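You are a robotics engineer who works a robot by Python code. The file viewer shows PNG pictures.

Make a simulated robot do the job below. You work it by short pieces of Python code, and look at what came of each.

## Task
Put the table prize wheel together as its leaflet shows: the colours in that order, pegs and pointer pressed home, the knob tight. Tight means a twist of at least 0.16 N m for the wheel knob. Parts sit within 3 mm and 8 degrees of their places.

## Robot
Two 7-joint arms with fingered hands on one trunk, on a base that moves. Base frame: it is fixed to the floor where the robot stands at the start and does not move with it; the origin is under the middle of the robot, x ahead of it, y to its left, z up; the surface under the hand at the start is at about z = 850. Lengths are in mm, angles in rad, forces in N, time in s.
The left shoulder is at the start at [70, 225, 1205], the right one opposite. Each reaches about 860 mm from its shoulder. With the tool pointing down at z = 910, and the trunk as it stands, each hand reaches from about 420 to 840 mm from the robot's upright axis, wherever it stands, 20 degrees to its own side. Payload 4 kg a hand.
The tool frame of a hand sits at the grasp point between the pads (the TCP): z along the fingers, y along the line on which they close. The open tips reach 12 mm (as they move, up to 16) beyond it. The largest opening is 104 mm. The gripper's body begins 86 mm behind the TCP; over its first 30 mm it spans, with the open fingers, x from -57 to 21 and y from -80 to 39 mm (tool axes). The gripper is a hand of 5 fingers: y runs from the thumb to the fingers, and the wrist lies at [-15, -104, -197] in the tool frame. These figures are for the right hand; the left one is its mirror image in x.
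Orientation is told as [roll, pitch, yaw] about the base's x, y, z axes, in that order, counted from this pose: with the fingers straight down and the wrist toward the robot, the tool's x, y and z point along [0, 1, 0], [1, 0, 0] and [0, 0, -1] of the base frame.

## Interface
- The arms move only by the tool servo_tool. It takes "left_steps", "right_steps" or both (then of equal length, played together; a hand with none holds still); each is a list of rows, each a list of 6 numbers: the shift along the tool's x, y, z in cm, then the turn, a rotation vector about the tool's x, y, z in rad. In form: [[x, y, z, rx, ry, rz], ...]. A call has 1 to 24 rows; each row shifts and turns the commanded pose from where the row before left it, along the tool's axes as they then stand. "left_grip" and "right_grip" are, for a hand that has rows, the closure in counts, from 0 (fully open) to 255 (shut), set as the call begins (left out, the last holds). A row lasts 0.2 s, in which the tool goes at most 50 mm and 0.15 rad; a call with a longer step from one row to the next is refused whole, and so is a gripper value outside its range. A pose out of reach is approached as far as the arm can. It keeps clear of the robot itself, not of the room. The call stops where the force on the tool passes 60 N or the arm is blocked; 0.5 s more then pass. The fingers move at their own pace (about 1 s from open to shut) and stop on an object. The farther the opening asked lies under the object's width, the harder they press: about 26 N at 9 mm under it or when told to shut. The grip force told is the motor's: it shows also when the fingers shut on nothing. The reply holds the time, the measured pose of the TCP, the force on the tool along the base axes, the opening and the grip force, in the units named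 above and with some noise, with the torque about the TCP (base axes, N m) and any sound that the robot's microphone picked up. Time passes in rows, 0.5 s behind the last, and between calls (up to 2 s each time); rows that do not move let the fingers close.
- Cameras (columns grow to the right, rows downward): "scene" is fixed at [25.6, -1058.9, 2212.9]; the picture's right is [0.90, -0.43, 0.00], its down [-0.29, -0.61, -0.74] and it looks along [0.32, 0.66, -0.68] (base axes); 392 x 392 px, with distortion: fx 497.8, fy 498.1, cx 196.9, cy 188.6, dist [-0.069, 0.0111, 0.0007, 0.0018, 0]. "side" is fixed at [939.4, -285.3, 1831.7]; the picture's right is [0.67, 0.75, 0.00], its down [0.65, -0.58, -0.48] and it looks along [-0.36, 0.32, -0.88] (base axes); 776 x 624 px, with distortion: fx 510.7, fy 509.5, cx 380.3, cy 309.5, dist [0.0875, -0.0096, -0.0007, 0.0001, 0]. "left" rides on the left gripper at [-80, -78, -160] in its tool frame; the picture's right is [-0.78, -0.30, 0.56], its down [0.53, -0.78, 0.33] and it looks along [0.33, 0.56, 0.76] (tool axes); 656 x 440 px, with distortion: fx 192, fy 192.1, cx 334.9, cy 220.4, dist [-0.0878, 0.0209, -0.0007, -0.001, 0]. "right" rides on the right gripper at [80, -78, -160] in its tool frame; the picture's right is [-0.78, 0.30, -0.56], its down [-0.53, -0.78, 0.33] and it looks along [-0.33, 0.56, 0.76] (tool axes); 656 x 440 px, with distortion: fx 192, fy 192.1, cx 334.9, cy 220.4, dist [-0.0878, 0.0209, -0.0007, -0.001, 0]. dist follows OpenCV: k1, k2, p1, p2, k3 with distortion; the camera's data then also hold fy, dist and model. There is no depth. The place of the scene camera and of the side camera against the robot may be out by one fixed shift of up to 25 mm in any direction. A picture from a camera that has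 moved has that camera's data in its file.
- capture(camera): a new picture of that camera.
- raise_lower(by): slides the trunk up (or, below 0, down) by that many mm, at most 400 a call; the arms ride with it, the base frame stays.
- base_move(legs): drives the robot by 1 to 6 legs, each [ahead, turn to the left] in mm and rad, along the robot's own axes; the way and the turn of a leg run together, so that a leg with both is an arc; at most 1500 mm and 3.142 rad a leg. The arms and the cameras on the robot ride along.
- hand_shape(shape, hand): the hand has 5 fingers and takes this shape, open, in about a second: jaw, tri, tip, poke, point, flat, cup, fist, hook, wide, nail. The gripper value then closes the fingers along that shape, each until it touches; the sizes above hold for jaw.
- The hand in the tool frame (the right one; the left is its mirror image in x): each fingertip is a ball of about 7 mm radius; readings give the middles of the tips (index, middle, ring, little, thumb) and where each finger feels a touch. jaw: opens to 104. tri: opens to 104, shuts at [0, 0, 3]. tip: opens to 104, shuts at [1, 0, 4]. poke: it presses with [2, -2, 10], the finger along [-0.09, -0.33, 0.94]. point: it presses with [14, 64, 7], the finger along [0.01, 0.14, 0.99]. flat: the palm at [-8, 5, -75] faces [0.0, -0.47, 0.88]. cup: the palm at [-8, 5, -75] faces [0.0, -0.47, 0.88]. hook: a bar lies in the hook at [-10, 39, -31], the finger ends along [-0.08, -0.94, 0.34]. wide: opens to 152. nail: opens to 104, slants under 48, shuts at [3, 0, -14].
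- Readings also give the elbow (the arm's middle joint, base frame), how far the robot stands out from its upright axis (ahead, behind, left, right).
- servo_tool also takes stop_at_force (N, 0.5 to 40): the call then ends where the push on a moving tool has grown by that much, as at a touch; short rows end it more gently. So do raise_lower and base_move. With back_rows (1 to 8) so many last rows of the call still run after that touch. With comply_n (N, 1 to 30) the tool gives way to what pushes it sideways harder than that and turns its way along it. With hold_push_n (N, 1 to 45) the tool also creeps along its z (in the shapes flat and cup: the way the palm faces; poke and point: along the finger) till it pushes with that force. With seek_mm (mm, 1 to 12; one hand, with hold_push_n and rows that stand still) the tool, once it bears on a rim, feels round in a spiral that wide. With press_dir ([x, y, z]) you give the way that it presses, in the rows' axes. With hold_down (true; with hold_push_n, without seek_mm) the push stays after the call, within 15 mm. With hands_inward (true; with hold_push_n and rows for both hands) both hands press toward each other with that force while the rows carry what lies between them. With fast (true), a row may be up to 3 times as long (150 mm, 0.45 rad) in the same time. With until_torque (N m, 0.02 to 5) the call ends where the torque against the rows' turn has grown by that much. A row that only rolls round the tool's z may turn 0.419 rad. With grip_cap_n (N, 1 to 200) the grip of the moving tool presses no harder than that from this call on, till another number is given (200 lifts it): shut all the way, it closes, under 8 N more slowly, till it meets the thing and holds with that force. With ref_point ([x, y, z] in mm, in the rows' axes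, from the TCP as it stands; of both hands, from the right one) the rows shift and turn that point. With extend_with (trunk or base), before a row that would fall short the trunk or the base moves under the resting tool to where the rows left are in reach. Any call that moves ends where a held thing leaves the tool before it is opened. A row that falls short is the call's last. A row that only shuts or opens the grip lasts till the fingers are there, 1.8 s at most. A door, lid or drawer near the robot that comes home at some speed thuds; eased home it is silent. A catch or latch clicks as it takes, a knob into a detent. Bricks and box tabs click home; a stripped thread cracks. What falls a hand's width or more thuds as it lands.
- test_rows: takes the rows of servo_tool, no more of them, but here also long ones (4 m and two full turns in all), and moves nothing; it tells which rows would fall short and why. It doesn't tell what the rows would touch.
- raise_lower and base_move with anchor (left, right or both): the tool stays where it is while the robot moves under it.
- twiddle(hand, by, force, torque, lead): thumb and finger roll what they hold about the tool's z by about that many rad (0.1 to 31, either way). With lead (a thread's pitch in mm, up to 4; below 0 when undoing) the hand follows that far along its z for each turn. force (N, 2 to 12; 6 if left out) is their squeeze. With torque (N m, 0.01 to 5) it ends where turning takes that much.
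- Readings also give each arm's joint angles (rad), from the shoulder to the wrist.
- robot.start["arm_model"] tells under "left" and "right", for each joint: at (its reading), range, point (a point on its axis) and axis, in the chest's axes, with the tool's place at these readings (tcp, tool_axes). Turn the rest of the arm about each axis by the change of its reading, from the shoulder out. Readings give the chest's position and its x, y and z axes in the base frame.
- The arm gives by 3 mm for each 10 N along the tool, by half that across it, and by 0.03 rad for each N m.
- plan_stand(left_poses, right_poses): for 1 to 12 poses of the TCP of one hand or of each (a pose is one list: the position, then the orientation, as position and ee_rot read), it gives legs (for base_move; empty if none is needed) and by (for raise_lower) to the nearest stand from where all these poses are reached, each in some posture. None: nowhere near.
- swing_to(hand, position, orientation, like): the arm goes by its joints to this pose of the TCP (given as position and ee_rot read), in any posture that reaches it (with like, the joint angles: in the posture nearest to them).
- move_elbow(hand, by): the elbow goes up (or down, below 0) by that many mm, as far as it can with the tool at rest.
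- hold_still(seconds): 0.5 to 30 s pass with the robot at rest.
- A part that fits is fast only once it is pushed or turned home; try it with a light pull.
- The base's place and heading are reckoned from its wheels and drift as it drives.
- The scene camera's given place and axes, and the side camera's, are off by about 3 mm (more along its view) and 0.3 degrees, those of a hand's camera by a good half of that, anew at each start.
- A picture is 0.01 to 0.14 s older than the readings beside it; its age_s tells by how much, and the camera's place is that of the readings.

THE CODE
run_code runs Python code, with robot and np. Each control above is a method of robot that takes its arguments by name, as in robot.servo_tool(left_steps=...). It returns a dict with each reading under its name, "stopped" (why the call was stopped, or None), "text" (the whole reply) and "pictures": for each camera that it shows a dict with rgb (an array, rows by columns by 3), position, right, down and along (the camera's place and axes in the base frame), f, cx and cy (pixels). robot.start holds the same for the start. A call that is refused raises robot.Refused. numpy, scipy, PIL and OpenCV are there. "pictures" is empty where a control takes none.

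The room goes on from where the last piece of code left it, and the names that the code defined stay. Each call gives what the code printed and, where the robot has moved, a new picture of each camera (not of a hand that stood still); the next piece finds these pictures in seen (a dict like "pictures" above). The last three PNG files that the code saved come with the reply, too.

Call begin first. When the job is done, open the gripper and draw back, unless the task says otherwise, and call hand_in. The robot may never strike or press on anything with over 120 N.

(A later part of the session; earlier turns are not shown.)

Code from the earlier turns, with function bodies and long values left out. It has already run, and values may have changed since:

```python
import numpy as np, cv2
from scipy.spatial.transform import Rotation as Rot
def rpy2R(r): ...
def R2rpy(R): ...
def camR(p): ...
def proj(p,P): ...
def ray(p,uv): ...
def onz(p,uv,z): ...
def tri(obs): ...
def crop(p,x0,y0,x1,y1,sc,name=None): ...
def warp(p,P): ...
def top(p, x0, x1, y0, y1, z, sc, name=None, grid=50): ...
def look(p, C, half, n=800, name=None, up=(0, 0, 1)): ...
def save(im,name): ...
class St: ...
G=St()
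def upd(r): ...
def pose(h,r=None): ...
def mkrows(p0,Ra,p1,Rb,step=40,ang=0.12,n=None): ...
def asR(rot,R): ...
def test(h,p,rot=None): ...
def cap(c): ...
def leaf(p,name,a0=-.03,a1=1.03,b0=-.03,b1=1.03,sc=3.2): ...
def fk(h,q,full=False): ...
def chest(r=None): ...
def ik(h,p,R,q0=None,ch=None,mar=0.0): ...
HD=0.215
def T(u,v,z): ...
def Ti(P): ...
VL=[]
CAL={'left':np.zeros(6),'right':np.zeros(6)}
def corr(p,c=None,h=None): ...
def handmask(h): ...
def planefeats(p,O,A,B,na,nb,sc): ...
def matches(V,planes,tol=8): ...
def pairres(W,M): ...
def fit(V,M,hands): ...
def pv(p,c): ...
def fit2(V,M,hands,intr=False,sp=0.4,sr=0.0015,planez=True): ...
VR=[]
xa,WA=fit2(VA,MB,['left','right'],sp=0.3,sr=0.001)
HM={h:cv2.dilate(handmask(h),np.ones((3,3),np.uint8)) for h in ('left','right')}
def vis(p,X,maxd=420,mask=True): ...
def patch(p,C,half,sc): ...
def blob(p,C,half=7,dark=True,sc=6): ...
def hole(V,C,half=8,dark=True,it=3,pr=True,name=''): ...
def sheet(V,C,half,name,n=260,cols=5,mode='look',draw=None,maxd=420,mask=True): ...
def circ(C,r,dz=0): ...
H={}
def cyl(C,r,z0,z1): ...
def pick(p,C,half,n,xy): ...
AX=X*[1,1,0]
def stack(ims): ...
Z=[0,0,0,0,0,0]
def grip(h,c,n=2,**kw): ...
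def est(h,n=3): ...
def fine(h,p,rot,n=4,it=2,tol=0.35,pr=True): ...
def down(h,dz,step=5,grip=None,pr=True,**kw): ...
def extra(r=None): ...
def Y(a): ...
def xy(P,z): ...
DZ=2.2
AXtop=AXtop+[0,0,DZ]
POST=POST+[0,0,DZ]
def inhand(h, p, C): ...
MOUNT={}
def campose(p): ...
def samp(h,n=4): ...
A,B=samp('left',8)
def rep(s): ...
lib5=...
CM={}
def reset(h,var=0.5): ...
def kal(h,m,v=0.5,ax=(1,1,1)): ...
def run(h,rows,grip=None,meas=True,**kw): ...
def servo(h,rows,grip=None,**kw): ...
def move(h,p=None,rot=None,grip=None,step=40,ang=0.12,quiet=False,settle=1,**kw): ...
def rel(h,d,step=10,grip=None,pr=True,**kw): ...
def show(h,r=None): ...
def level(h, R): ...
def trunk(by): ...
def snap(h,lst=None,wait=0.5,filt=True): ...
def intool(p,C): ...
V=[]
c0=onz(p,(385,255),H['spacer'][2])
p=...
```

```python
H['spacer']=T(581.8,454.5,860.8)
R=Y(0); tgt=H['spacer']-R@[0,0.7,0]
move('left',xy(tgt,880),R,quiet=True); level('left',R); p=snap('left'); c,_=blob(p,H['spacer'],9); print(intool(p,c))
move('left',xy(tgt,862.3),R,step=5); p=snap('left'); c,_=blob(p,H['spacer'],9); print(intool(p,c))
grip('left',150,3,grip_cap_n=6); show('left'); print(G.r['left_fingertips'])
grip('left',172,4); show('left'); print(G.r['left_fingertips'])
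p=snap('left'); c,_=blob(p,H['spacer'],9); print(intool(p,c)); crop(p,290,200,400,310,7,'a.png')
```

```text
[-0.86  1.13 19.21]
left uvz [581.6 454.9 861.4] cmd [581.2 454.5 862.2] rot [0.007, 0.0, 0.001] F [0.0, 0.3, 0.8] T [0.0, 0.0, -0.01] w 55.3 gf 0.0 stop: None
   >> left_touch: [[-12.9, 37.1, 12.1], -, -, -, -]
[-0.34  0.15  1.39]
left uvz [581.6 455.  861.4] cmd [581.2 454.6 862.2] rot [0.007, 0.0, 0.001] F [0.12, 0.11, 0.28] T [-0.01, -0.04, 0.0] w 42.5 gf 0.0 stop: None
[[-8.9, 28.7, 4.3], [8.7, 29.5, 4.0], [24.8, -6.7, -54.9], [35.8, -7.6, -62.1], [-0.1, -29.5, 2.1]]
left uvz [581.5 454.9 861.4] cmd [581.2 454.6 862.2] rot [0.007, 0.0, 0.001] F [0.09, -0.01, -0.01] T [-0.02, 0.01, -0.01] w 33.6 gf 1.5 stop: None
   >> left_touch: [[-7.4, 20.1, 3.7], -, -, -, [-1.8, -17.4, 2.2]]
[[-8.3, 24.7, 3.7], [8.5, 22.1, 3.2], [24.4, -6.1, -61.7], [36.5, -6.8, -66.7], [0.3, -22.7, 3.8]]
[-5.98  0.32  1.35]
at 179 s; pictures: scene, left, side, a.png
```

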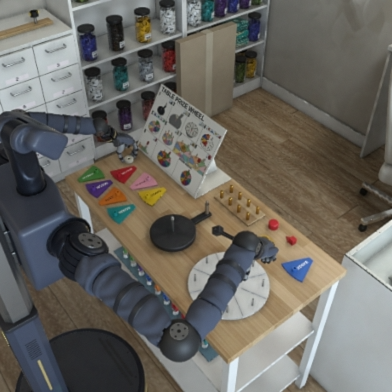

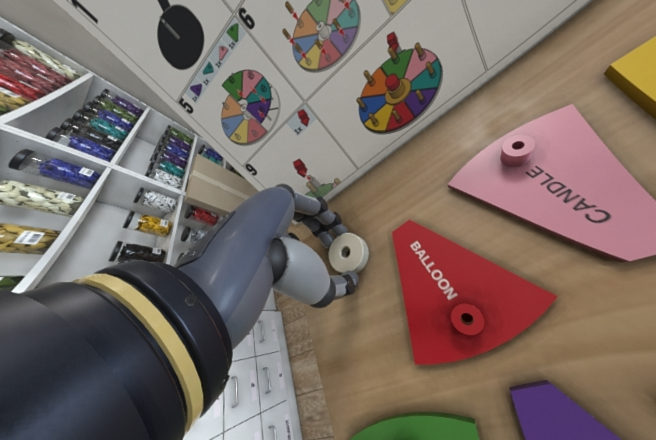

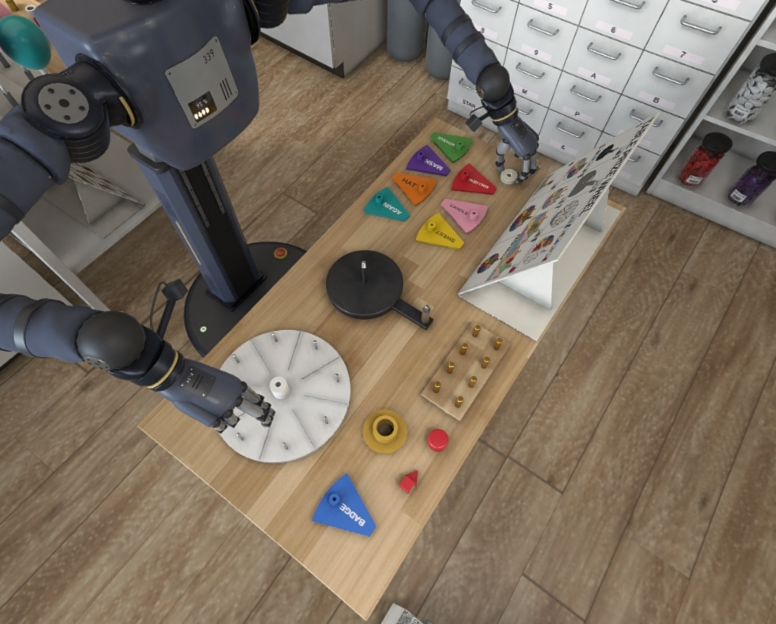

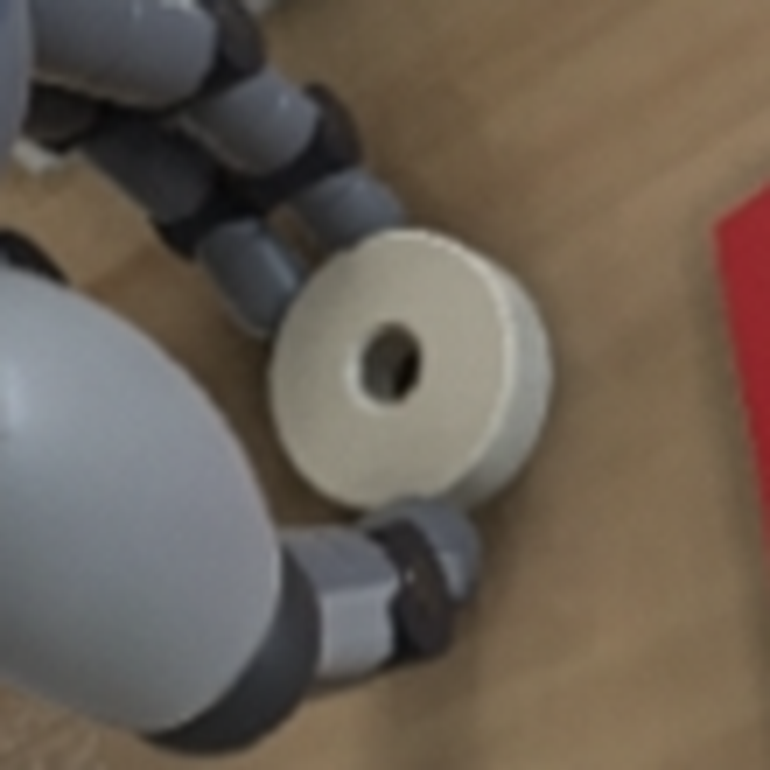

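```python
def sp(s=''):
    p=snap('left',wait=0); c,_=blob(p,p['tp']+p['tR']@G.last,9); G.last=intool(p,c); f=G.r['left_fingertips']
    print(s,G.last,'w',G.r['left_grip_width'],'gf',G.r['left_grip_force'],f[0],f[1],f[4],G.r.get('left_touch')); return p
G.last=np.array([-6,.3,1.35])
for i in range(3):
    upd(robot.hold_still(seconds=2)); p=sp('t')
```

```text
t [-7.05 -0.06  1.34] w 33.5 gf 0.7 [-8.3, 24.7, 3.7] [9.1, 23.7, 4.4] [-0.1, -25.2, 3.3] [[-8.9, 20.9, 6.6], None, None, None, [-2.8, -18.2, 2.5]]
t [-7.05 -0.08  1.34] w 33.5 gf 0.6 [-8.3, 24.7, 3.7] [9.1, 23.7, 4.4] [-0.1, -25.2, 3.3] [[-9.1, 21.4, 6.4], None, None, None, [-2.2, -17.5, 3.2]]
t [-7.03 -0.1   1.34] w 33.5 gf 0.6 [-8.3, 24.7, 3.7] [9.1, 23.7, 4.4] [-0.1, -25.2, 3.3] [[-8.9, 21.0, 5.3], None, None, None, [-1.1, -17.9, 2.8]]
at 185 s; pictures: scene, side
```

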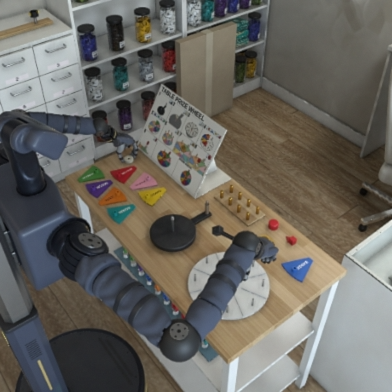

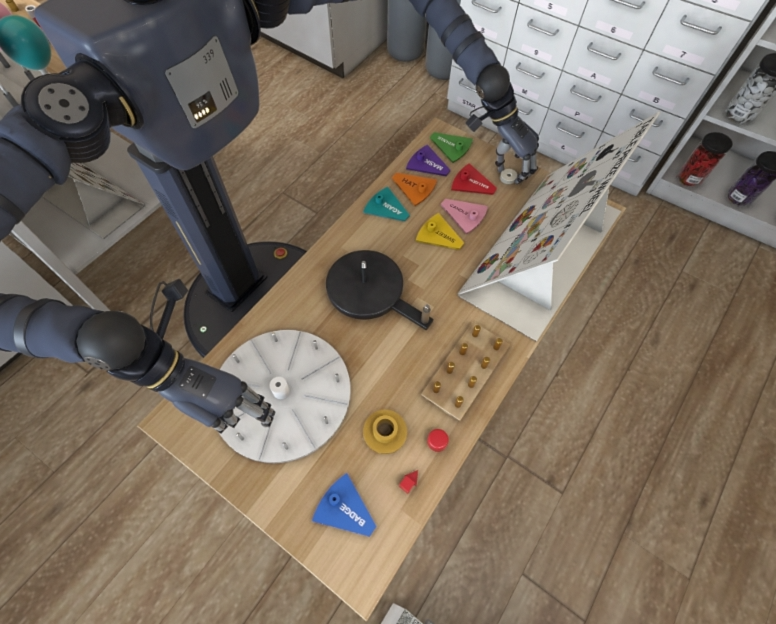

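```python
grip('left',115,3); down('left',-35,8,pr=False)
upd(robot.hand_shape(shape='tip',hand='left')); grip('left',118,3)
p=snap('left'); c,_=blob(p,T(581,447.5,860.8),9); print(Ti(c)); H['spacer']=c
level('left',R); move('left',xy(c,875),R,quiet=True); p=snap('left'); c,_=blob(p,c,9); print(intool(p,c))
move('left',xy(c,863),R,step=4); G.last=np.array([0,0,2.]); sp('open')
grip('left',255,6,grip_cap_n=5); sp('shut')
upd(robot.hold_still(seconds=1.5)); p=sp('later'); crop(p,290,200,400,310,7,'a.png')
```

```text
[581.36 447.46 860.8 ]
[-0.22  0.77 13.99]
left uvz [582.  447.  864.5] cmd [581.9 447.1 863.1] rot [-0.005, -0.004, 0.001] F [0.0, 0.5, 0.4] T [-0.04, -0.01, -0.03] w 55.4 gf 0.1 stop: None
open [-0.43 -0.98  2.  ] w 55.4 gf 0.1 [0.0, 35.2, 3.8] [9.1, -4.0, -47.4] [-0.5, -35.9, 3.3] None
shut [ 0.1  -1.35  1.99] w 31.4 gf 5.3 [0.2, 22.3, 2.8] [8.7, -3.2, -56.1] [0.3, -24.6, 3.4] [[0.8, 17.6, 4.3], None, None, None, [-2.0, -19.6, 2.7]]
later [ 0.21 -1.58  1.99] w 31.6 gf 4.7 [0.2, 22.3, 2.8] [9.3, -2.9, -56.9] [0.3, -24.6, 3.4] [[1.4, 17.1, 4.5], None, None, None, [0.4, -19.8, 3.2]]
at 198 s; pictures: scene, left, side, a.png
```

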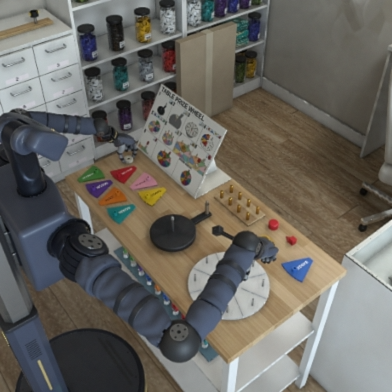

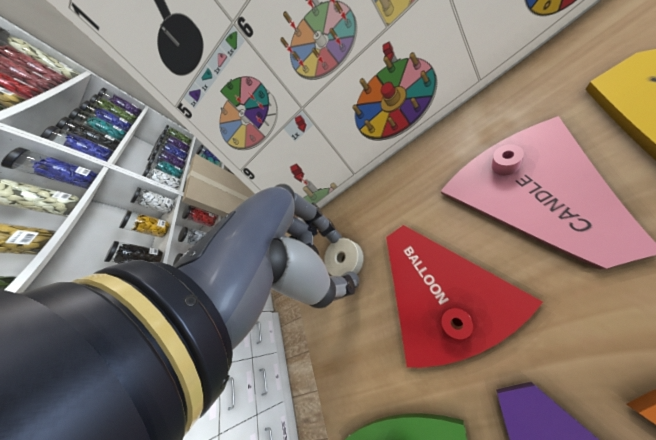

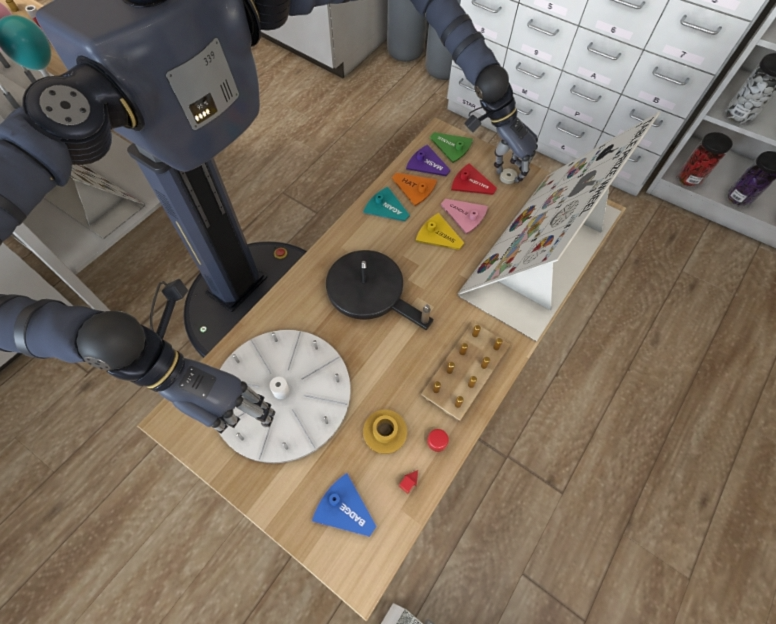

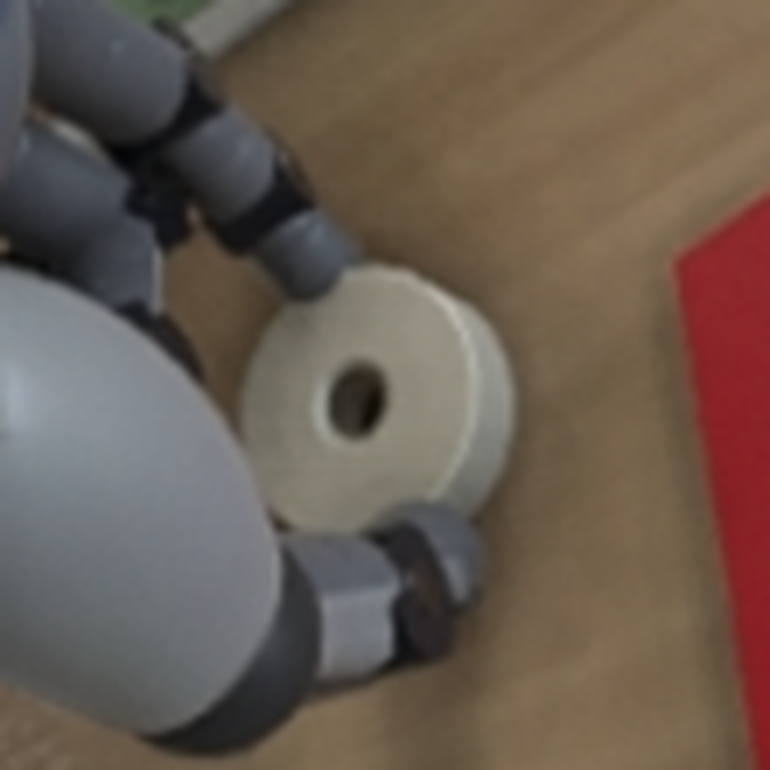

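```python
def tcirc(p,c,r,dz=0): 
    a=np.linspace(0,2*np.pi,49); return p['tp']+(np.array(c)+np.c_[r*np.cos(a),r*np.sin(a),a*0+dz])@p['tR'].T
down('left',-8,4); p1=sp('8')
down('left',-32,8); p2=sp('40'); upd(robot.hold_still(seconds=2)); p3=sp('later')
ims=[sheet([q],q['tp']+q['tR']@[0,-1,6],35,None,n=420,mask=False,draw=[tcirc(q,[0.2,-1.5,1.2],20),tcirc(q,[0.2,-1.5,1.2],20,12)]) for q in (p,p1,p3)]
save(np.hstack(ims),'a.png')
```

```text
left uvz [582.  447.5 872.3] cmd [582.  447.2 871.4] rot [-0.005, -0.004, 0.001] F [-0.2, -0.4, -0.3] T [0.01, 0.01, 0.01] w 31.6 gf 5.1 stop: None
   >> left_touch: [[1.2, 17.3, 3.9], -, -, -, [0.3, -19.2, 3.4]]
8 [ 0.17 -1.49  1.99] w 31.6 gf 5.1 [0.2, 22.3, 2.8] [9.3, -2.9, -56.9] [0.3, -24.6, 3.4] [[1.2, 17.3, 3.9], None, None, None, [0.3, -19.2, 3.4]]
left uvz [583.  447.4 903.7] cmd [582.1 447.2 903.5] rot [-0.003, -0.004, -0.001] F [0.4, 0.1, -0.2] T [0.0, 0.03, -0.01] w 32.4 gf 4.9 stop: None
   >> left_touch: [[0.3, 16.7, 4.7], -, -, -, [-0.2, -19.7, 3.3]]
40 [ 0.96 -0.93  1.99] w 32.4 gf 4.9 [-0.1, 21.1, 4.6] [9.3, -2.9, -56.9] [0.3, -24.6, 3.4] [[0.3, 16.7, 4.7], None, None, None, [-0.2, -19.7, 3.3]]
later [ 1.8  -1.06  1.99] w 31.2 gf 5.0 [-0.1, 21.1, 4.6] [9.3, -2.9, -56.9] [0.9, -24.5, 2.9] [[0.2, 17.2, 3.8], None, None, None, [1.1, -19.6, 2.8]]
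at 202 s; pictures: scene, left, side, a.png
```

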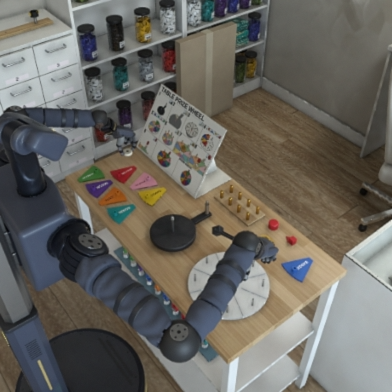

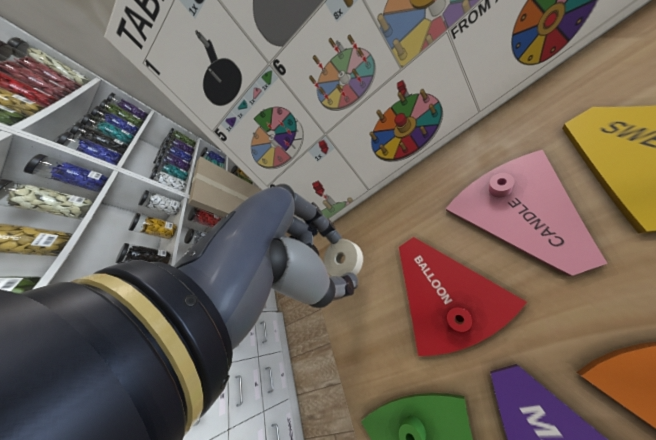

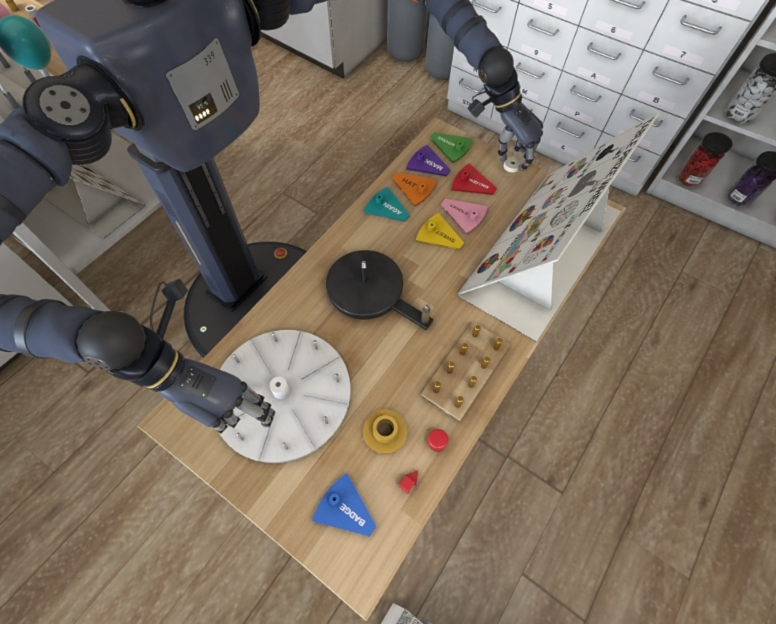

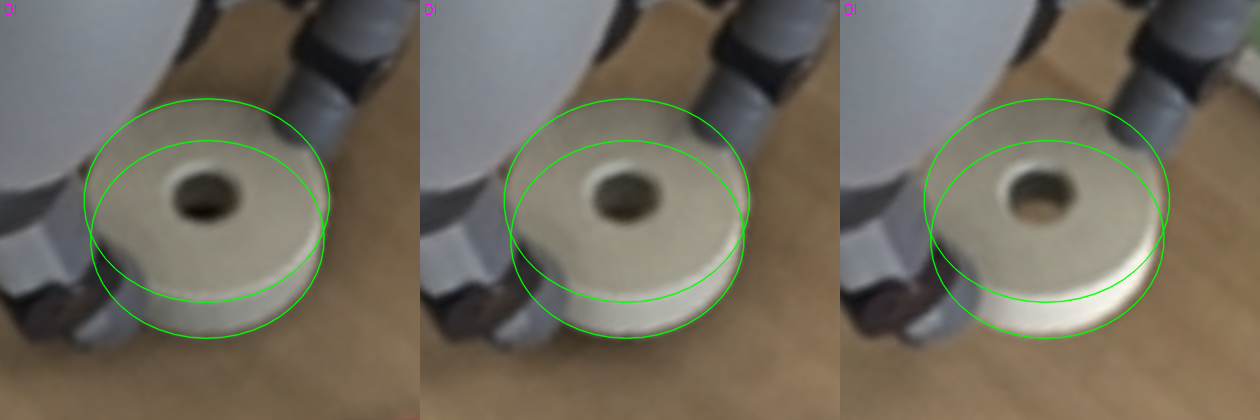

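```python
pa=sp('now'); upd(robot.hold_still(seconds=3)); pb=sp('3s')
ims=[sheet([q],q['tp']+q['tR']@[0,-1,6],35,None,n=420,mask=False,draw=[tcirc(q,[0.2,-1.5,1.2],20),tcirc(q,[0.2,-1.5,1.2],20,12)]) for q in (p3,pa,pb)]
save(np.hstack(ims),'a.png')
```

```text
now [ 1.79 -1.05  1.99] w 31.2 gf 5.0 [-0.1, 21.1, 4.6] [9.3, -2.9, -56.9] [0.9, -24.5, 2.9] [[0.2, 17.2, 3.8], None, None, None, [1.1, -19.6, 2.8]]
3s [ 0.81 -0.75  1.99] w 32.1 gf 4.7 [0.1, 23.1, 3.7] [9.3, -2.9, -56.9] [-0.5, -25.1, 3.2] [[-0.2, 18.0, 4.0], None, None, None, [-0.6, -18.6, 2.5]]
at 205 s; pictures: scene, side, a.png
```

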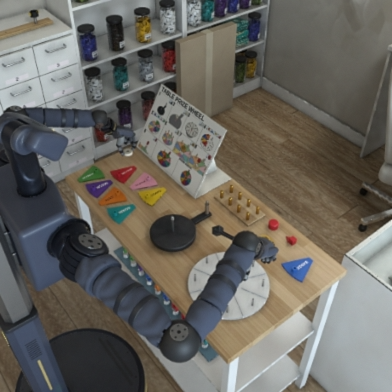

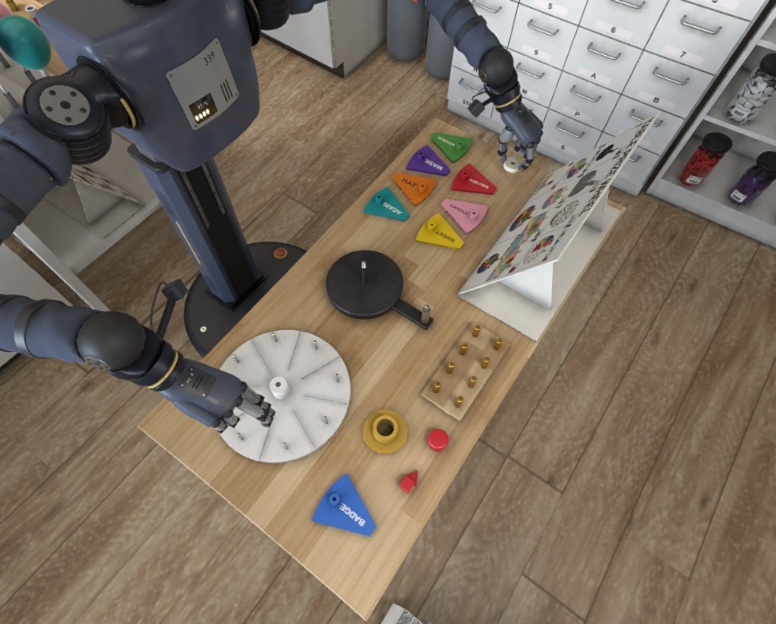

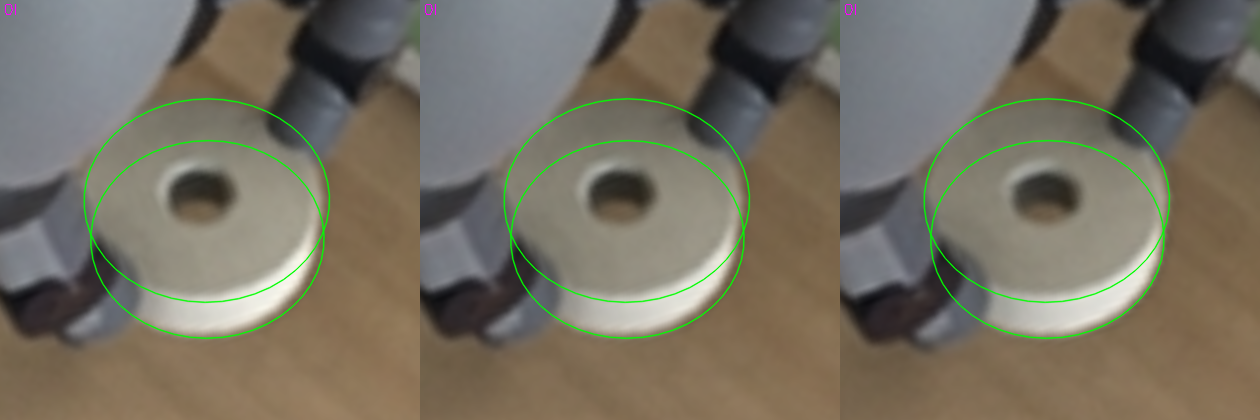

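```python
move('left',T(560,430,985),R,step=25,quiet=True)
off=np.array([0.6,-1.3,0]); tgt=AXtop-R@off
move('left',xy(tgt,985),R,step=25); level('left',R)
pa=sp('above'); move('left',xy(tgt,972),R,step=5); pb=sp('near')
ims=[sheet([q],q['tp']+q['tR']@[0,-1,20],45,None,n=600,mask=False,draw=[tcirc(q,[0.6,-1.3,1.2],20),tcirc(q,[0.6,-1.3,1.2],20,12),circ(AXtop,4),circ(AXtop,4.8,-13),circ(AXtop,4.8,-75)]) for q in (pa,pb)]
save(np.hstack(ims),'a.png')
```

```text
left uvz [484.1 -17.5 986. ] cmd [484.5 -17.  985.6] rot [-0.005, -0.004, 0.001] F [-0.1, -0.3, -0.1] T [-0.06, -0.02, 0.01] w 32.4 gf 4.7 stop: None
   >> left_touch: [[0.5, 18.3, 3.9], -, -, -, [0.0, -18.9, 2.6]]
above [ 0.86 -1.36  2.  ] w 32.4 gf 4.8 [0.1, 23.1, 3.7] [9.3, -2.9, -56.9] [0.6, -25.0, 2.7] [[0.2, 17.4, 4.1], None, None, None, [-0.6, -19.0, 2.4]]
left uvz [484.7 -15.3 971.3] cmd [485.  -15.9 971.9] rot [0.0, 0.006, 0.001] F [-0.6, -0.1, -0.2] T [0.01, -0.02, 0.01] w 32.4 gf 4.7 stop: None
   >> left_touch: [[0.3, 17.9, 3.6], -, -, -, [0.0, -18.8, 3.2]]
near [ 0.49 -1.67  2.  ] w 32.4 gf 4.7 [0.1, 23.1, 3.7] [9.3, -2.9, -56.9] [0.6, -25.0, 2.7] [[0.3, 17.9, 3.6], None, None, None, [0.0, -18.8, 3.2]]
at 212 s; pictures: scene, left, side, a.png
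```

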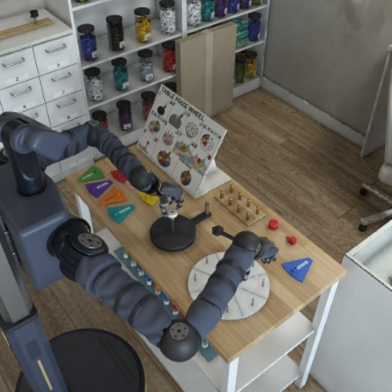

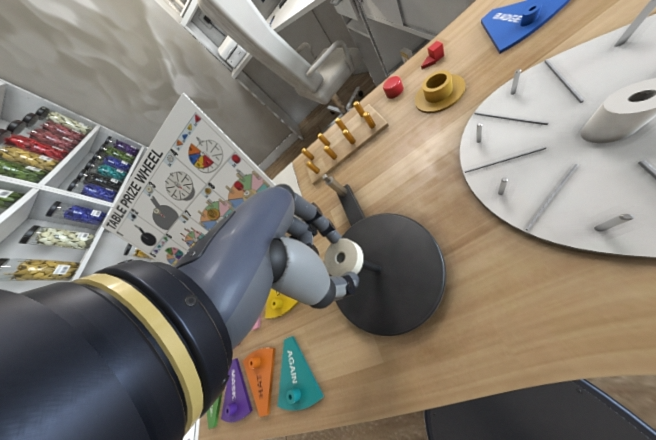

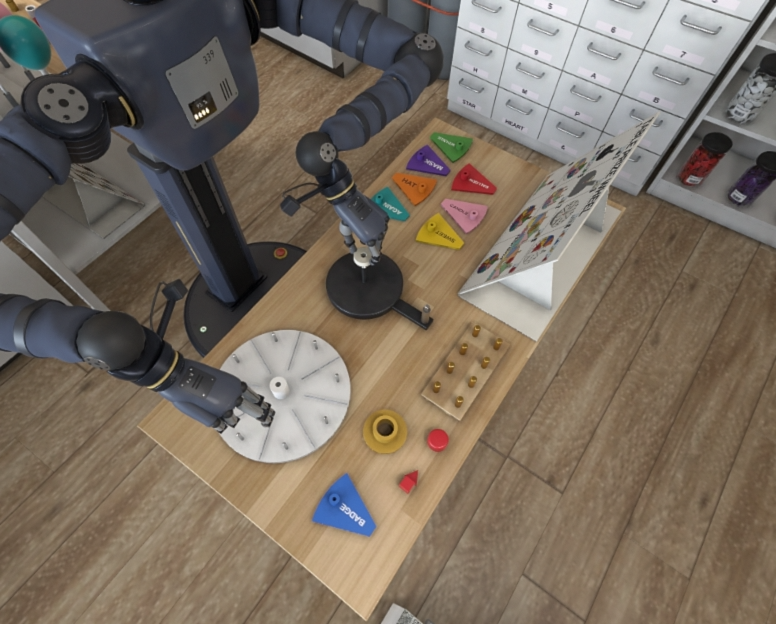

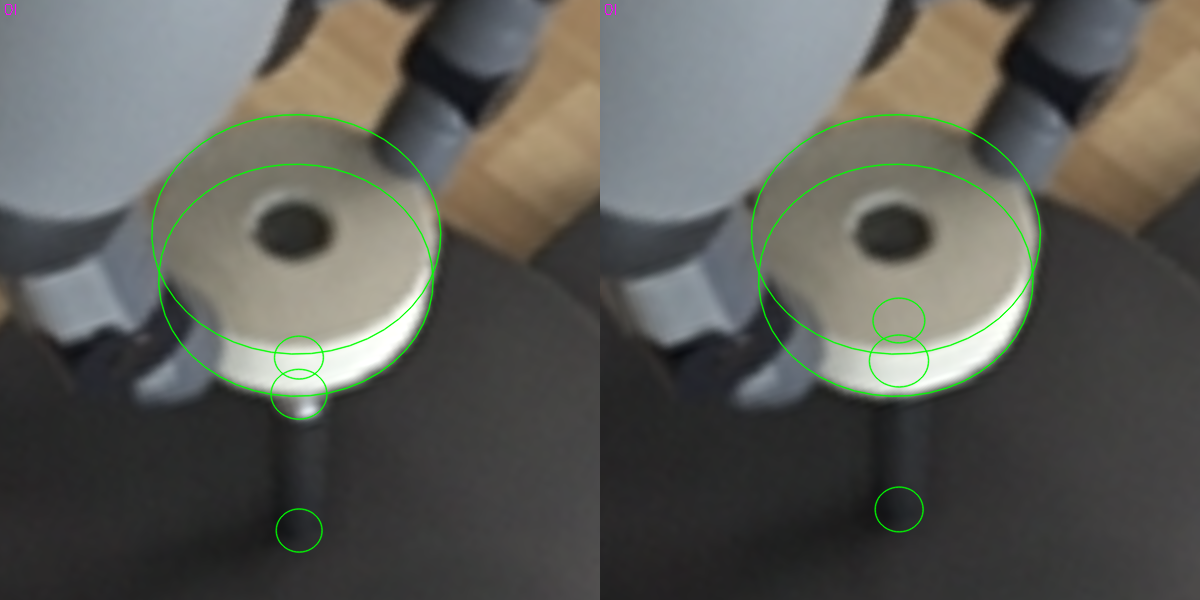

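```python
move('left',xy(tgt,963),R,step=4,quiet=True); sp('963')
down('left',24,1.5,stop_at_force=2.5); pa=sp('on')
ims=[sheet([q],q['tp']+q['tR']@[0,-1,10],45,None,n=600,mask=False,draw=[tcirc(q,[0.6,-1.3,1.2],20),tcirc(q,[0.6,-1.3,1.2],20,12),circ(AXtop,4),circ(AXtop,4.8,-75)]) for q in (pa,)]
save(np.hstack(ims),'a.png')
```

```text
963 [ 0.44 -1.61  2.  ] w 32.4 gf 5.1 [0.1, 23.1, 3.7] [9.3, -2.9, -56.9] [0.6, -25.0, 2.7] [[0.6, 17.7, 3.4], None, None, None, [0.0, -18.7, 2.7]]
left uvz [484.8 -15.4 939.8] cmd [484.8 -16.1 939.3] rot [0.0, 0.006, 0.001] F [0.4, 0.7, 0.7] T [0.0, -0.01, 0.01] w 32.4 gf 5.2 stop: None
   >> left_touch: [[0.9, 17.9, 3.9], -, -, -, [0.0, -18.5, 2.5]]
on [ 5.33 -0.15  1.99] w 32.4 gf 5.2 [0.2, 21.6, 4.3] [9.3, -2.9, -56.9] [0.6, -25.0, 2.7] [[0.9, 17.9, 3.9], None, None, None, [0.0, -18.5, 2.5]]
at 217 s; pictures: scene, left, side, a.png
```

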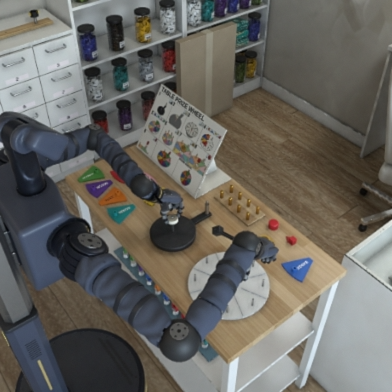

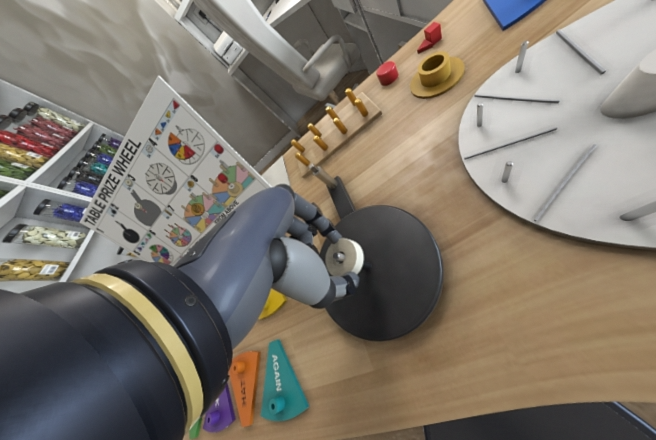

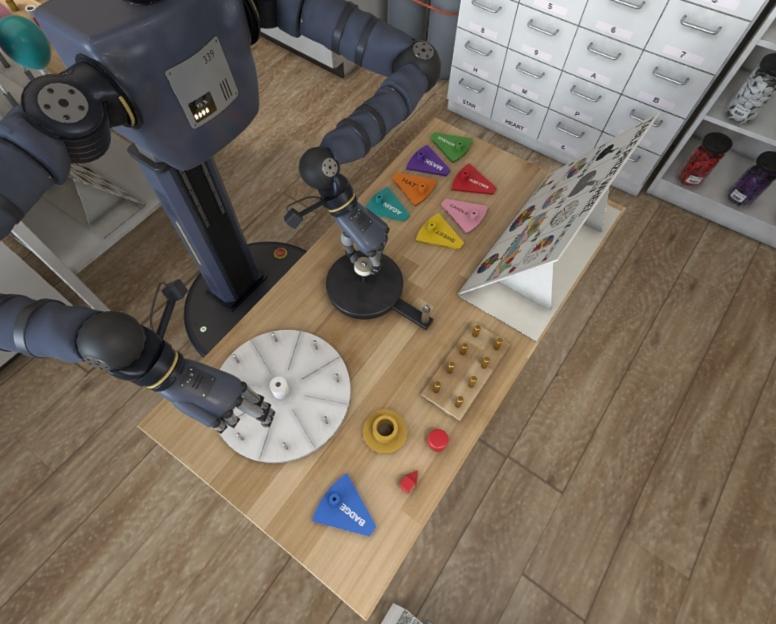

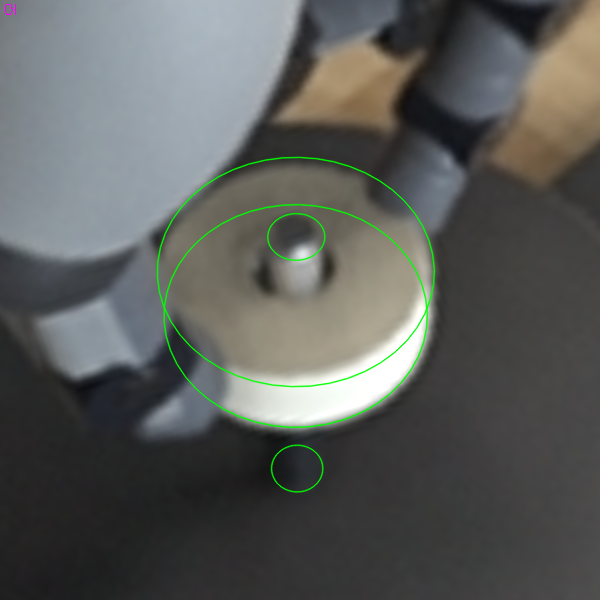

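```python
down('left',38,2,stop_at_force=2.5); print(G.r['left_fingertips'])
grip('left',110,4); show('left')
down('left',-80,10)
p=snap('left')
sheet([p],AX+[0,0,895],60,'a.png',n=700,mask=False,draw=[circ(AX,20,870),circ(AX,20,882),circ(AXtop,4)])
```

```text
left uvz [484.5 -14.6 912.3] cmd [484.9 -16.1 912.3] rot [-0.001, 0.006, 0.001] F [0.4, 1.3, 1.4] T [-0.04, 0.0, 0.05] w 32.0 gf 4.9 stop: stopped in row 16 (left hand): the force on the tool changed by as much as was asked; the commanded pose now lies on the row's line, as far along as the tool got
   >> left_touch: [[-0.2, 17.3, 4.9], [3.0, -0.9, -33.5], -, -, [1.1, -20.0, 3.1]]
[[0.2, 21.6, 4.3], [9.1, -2.5, -57.5], [25.1, -5.3, -63.6], [36.9, -5.9, -69.0], [1.2, -25.4, 3.6]]
left uvz [485.3 -15.4 910.9] cmd [484.9 -16.1 912.3] rot [-0.001, 0.006, 0.001] F [-0.12, 1.35, 1.16] T [-0.06, 0.0, 0.0] w 59.4 gf 0.0 stop: None
   >> left_touch: [-, [4.6, -0.3, -35.7], -, -, -]
left uvz [485.2 -15.6 991.6] cmd [485.  -16.  991.9] rot [-0.001, 0.006, 0.001] F [-0.9, 0.3, -0.4] T [0.03, 0.0, 0.01] w 59.4 gf 0.1 stop: None
at 225 s; pictures: scene, left, side, a.png
```

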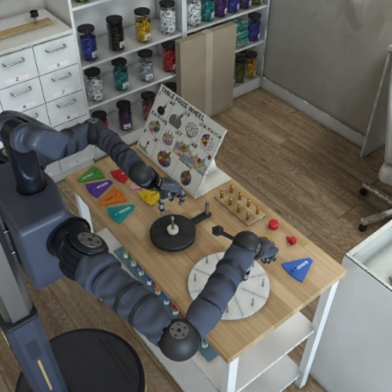

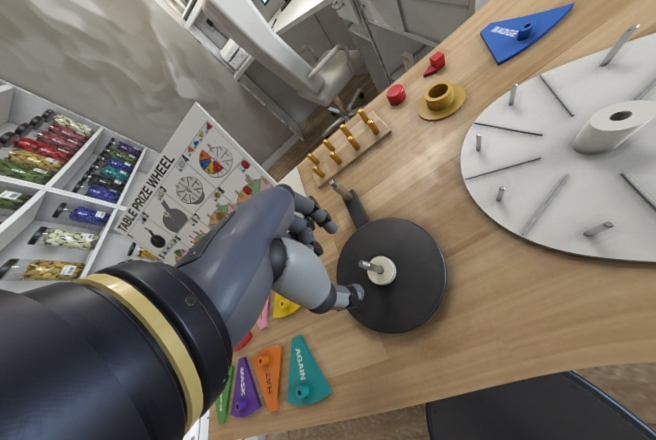

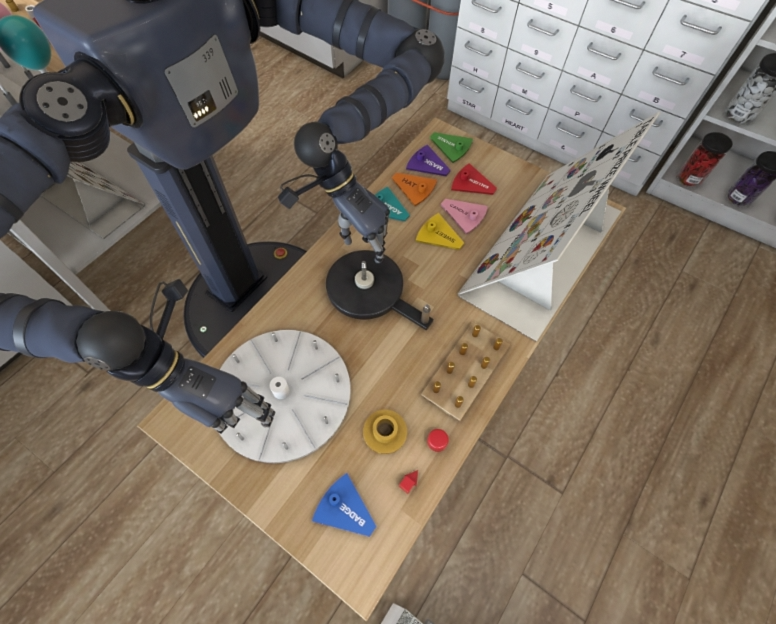

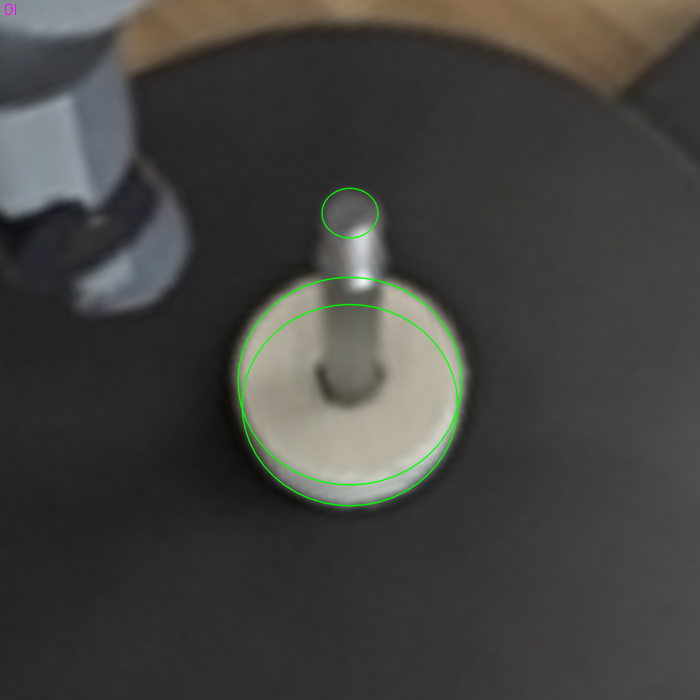

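```python
move('left',T(470,300,1020),Y(-0.2),quiet=True)
D=H['hub']*[1,1,0]
def pol(C,r,a,z): 
    a=np.asarray(a,float)+HD; r=np.asarray(r,float); a,r=np.broadcast_arrays(a,r)
    return np.stack([C[0]+r*np.cos(a),C[1]+r*np.sin(a),np.full(a.shape,float(z))],-1)
def ribang(p,C,z,r0=60,r1=125,pr=False):
    a=np.radians(np.arange(0,360,0.1)); r=np.arange(r0,r1,1.5)
    P=pol(C,r[:,None],a[None,:],z); g=warp(p,P).astype(float).mean(2)
    uv=np.nan_to_num(proj(p,P).astype(np.float32),nan=-10); ok=cv2.remap(255-HM[p['hand']],uv[...,0],uv[...,1],cv2.INTER_NEAREST)>0
    prof=np.median(g,0); okc=ok.mean(0)>0.95
    from scipy.ndimage import gaussian_filter1d as gf, minimum_filter1d
    d=gf(prof,6,mode='wrap')-gf(prof,30,mode='wrap'); okc=minimum_filter1d(okc,80,mode='wrap')
    f=(np.clip(d,-15,3)*okc).reshape(8,450).sum(0); i=f.argmin(); out=[]
    for k in range(8):
        idx=(np.arange(-20,21)+i+450*k)%3600
        if okc[idx].all(): j=d[idx].argmin(); out.append((i+j-20)/10)
    return np.mean(out) if out else np.nan,np.round(out,1)
for k in (10,11,13,20,21,22): print(k,ribang(WA[k],D,860.5))
ra=np.nanmean([ribang(WA[k],D,860.5)[0] for k in (11,13,21,22)]); print(ra)
pins=[pol(D,115,np.radians(ra-22.5+45*k),0) for k in range(8)]
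ims=[sheet([WA[j] for j in (10,11,12,13,14,21,22)],pins[k]+[0,0,873],28,None,n=200,cols=7,draw=cyl(pins[k],3,859,885)) for k in (0,1,2,3,5)]
save(stack(ims),'a.png')
```

```text
10 (np.float64(24.55), array([26.4, 25.8, 24.2, 23. , 23. , 23. , 24.9, 26.1]))
11 (np.float64(24.649999999999995), array([25.4, 25.4, 23.4, 23.4, 24.8, 25.5]))
13 (np.float64(24.642857142857142), array([25.6, 25.6, 25.6, 23.2, 23.1, 24.2, 25.2]))
20 (np.float64(25.075), array([26. , 24.4, 24.4, 25.5]))
21 (np.float64(23.96), array([25.2, 24.9, 22.9, 23.4, 23.4]))
22 (np.float64(24.21428571428572), array([25.1, 25.4, 23.4, 23.4, 23.5, 23.8, 24.9]))
24.366785714285715
at 228 s; pictures: scene, left, side, a.png
```

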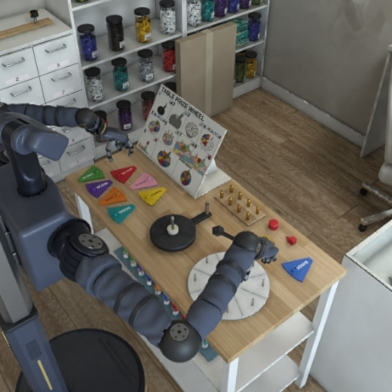

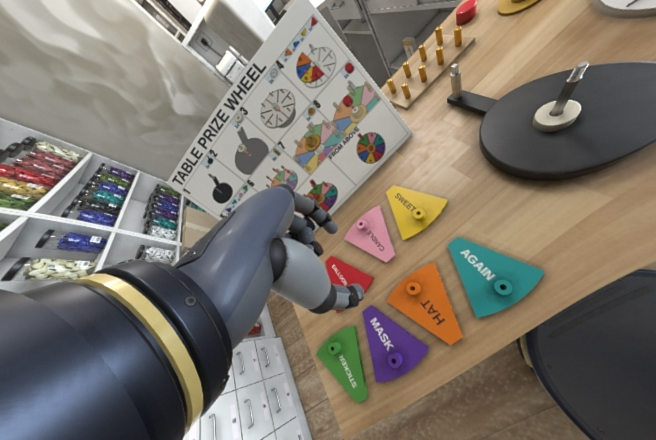

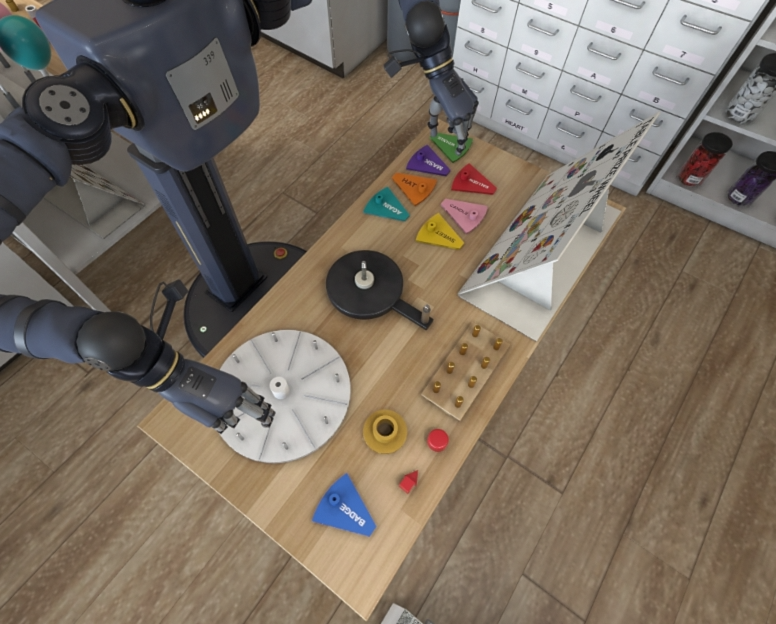

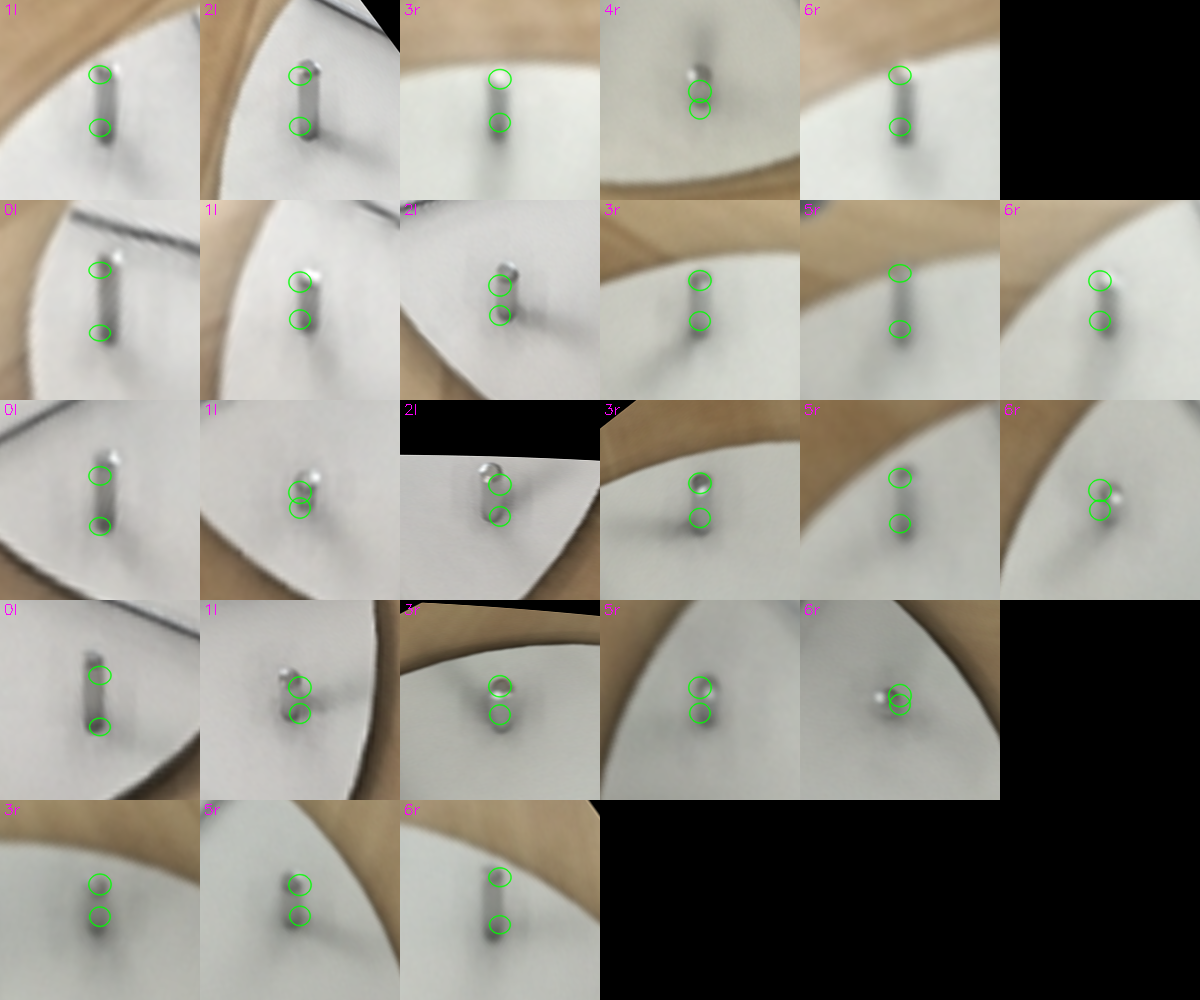

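```python
pins=[pol(D,112.3,np.radians(ra-22.5+45*k),0) for k in range(8)]
ims=[sheet([WA[j] for j in (10,11,12,13,21)],pins[k]+[0,0,874],24,None,n=260,cols=5,draw=cyl(pins[k],3,857.7,890)) for k in (1,2,3)]
save(stack(ims),'a.png')
ims=[sheet([WA[j] for j in (0,3,4,5,6,7)],H[nm]-[0,0,8],25,None,n=260,cols=5,draw=cyl(H[nm],9,855.7,869.7)) for nm in ('teal','orange')]
save(stack(ims),'b.png')
im,_=patch(WA[5],T(410,290,855.7),150,4); save(im,'c.png')
```

```text
at 228 s; pictures: a.png, b.png, c.png
```

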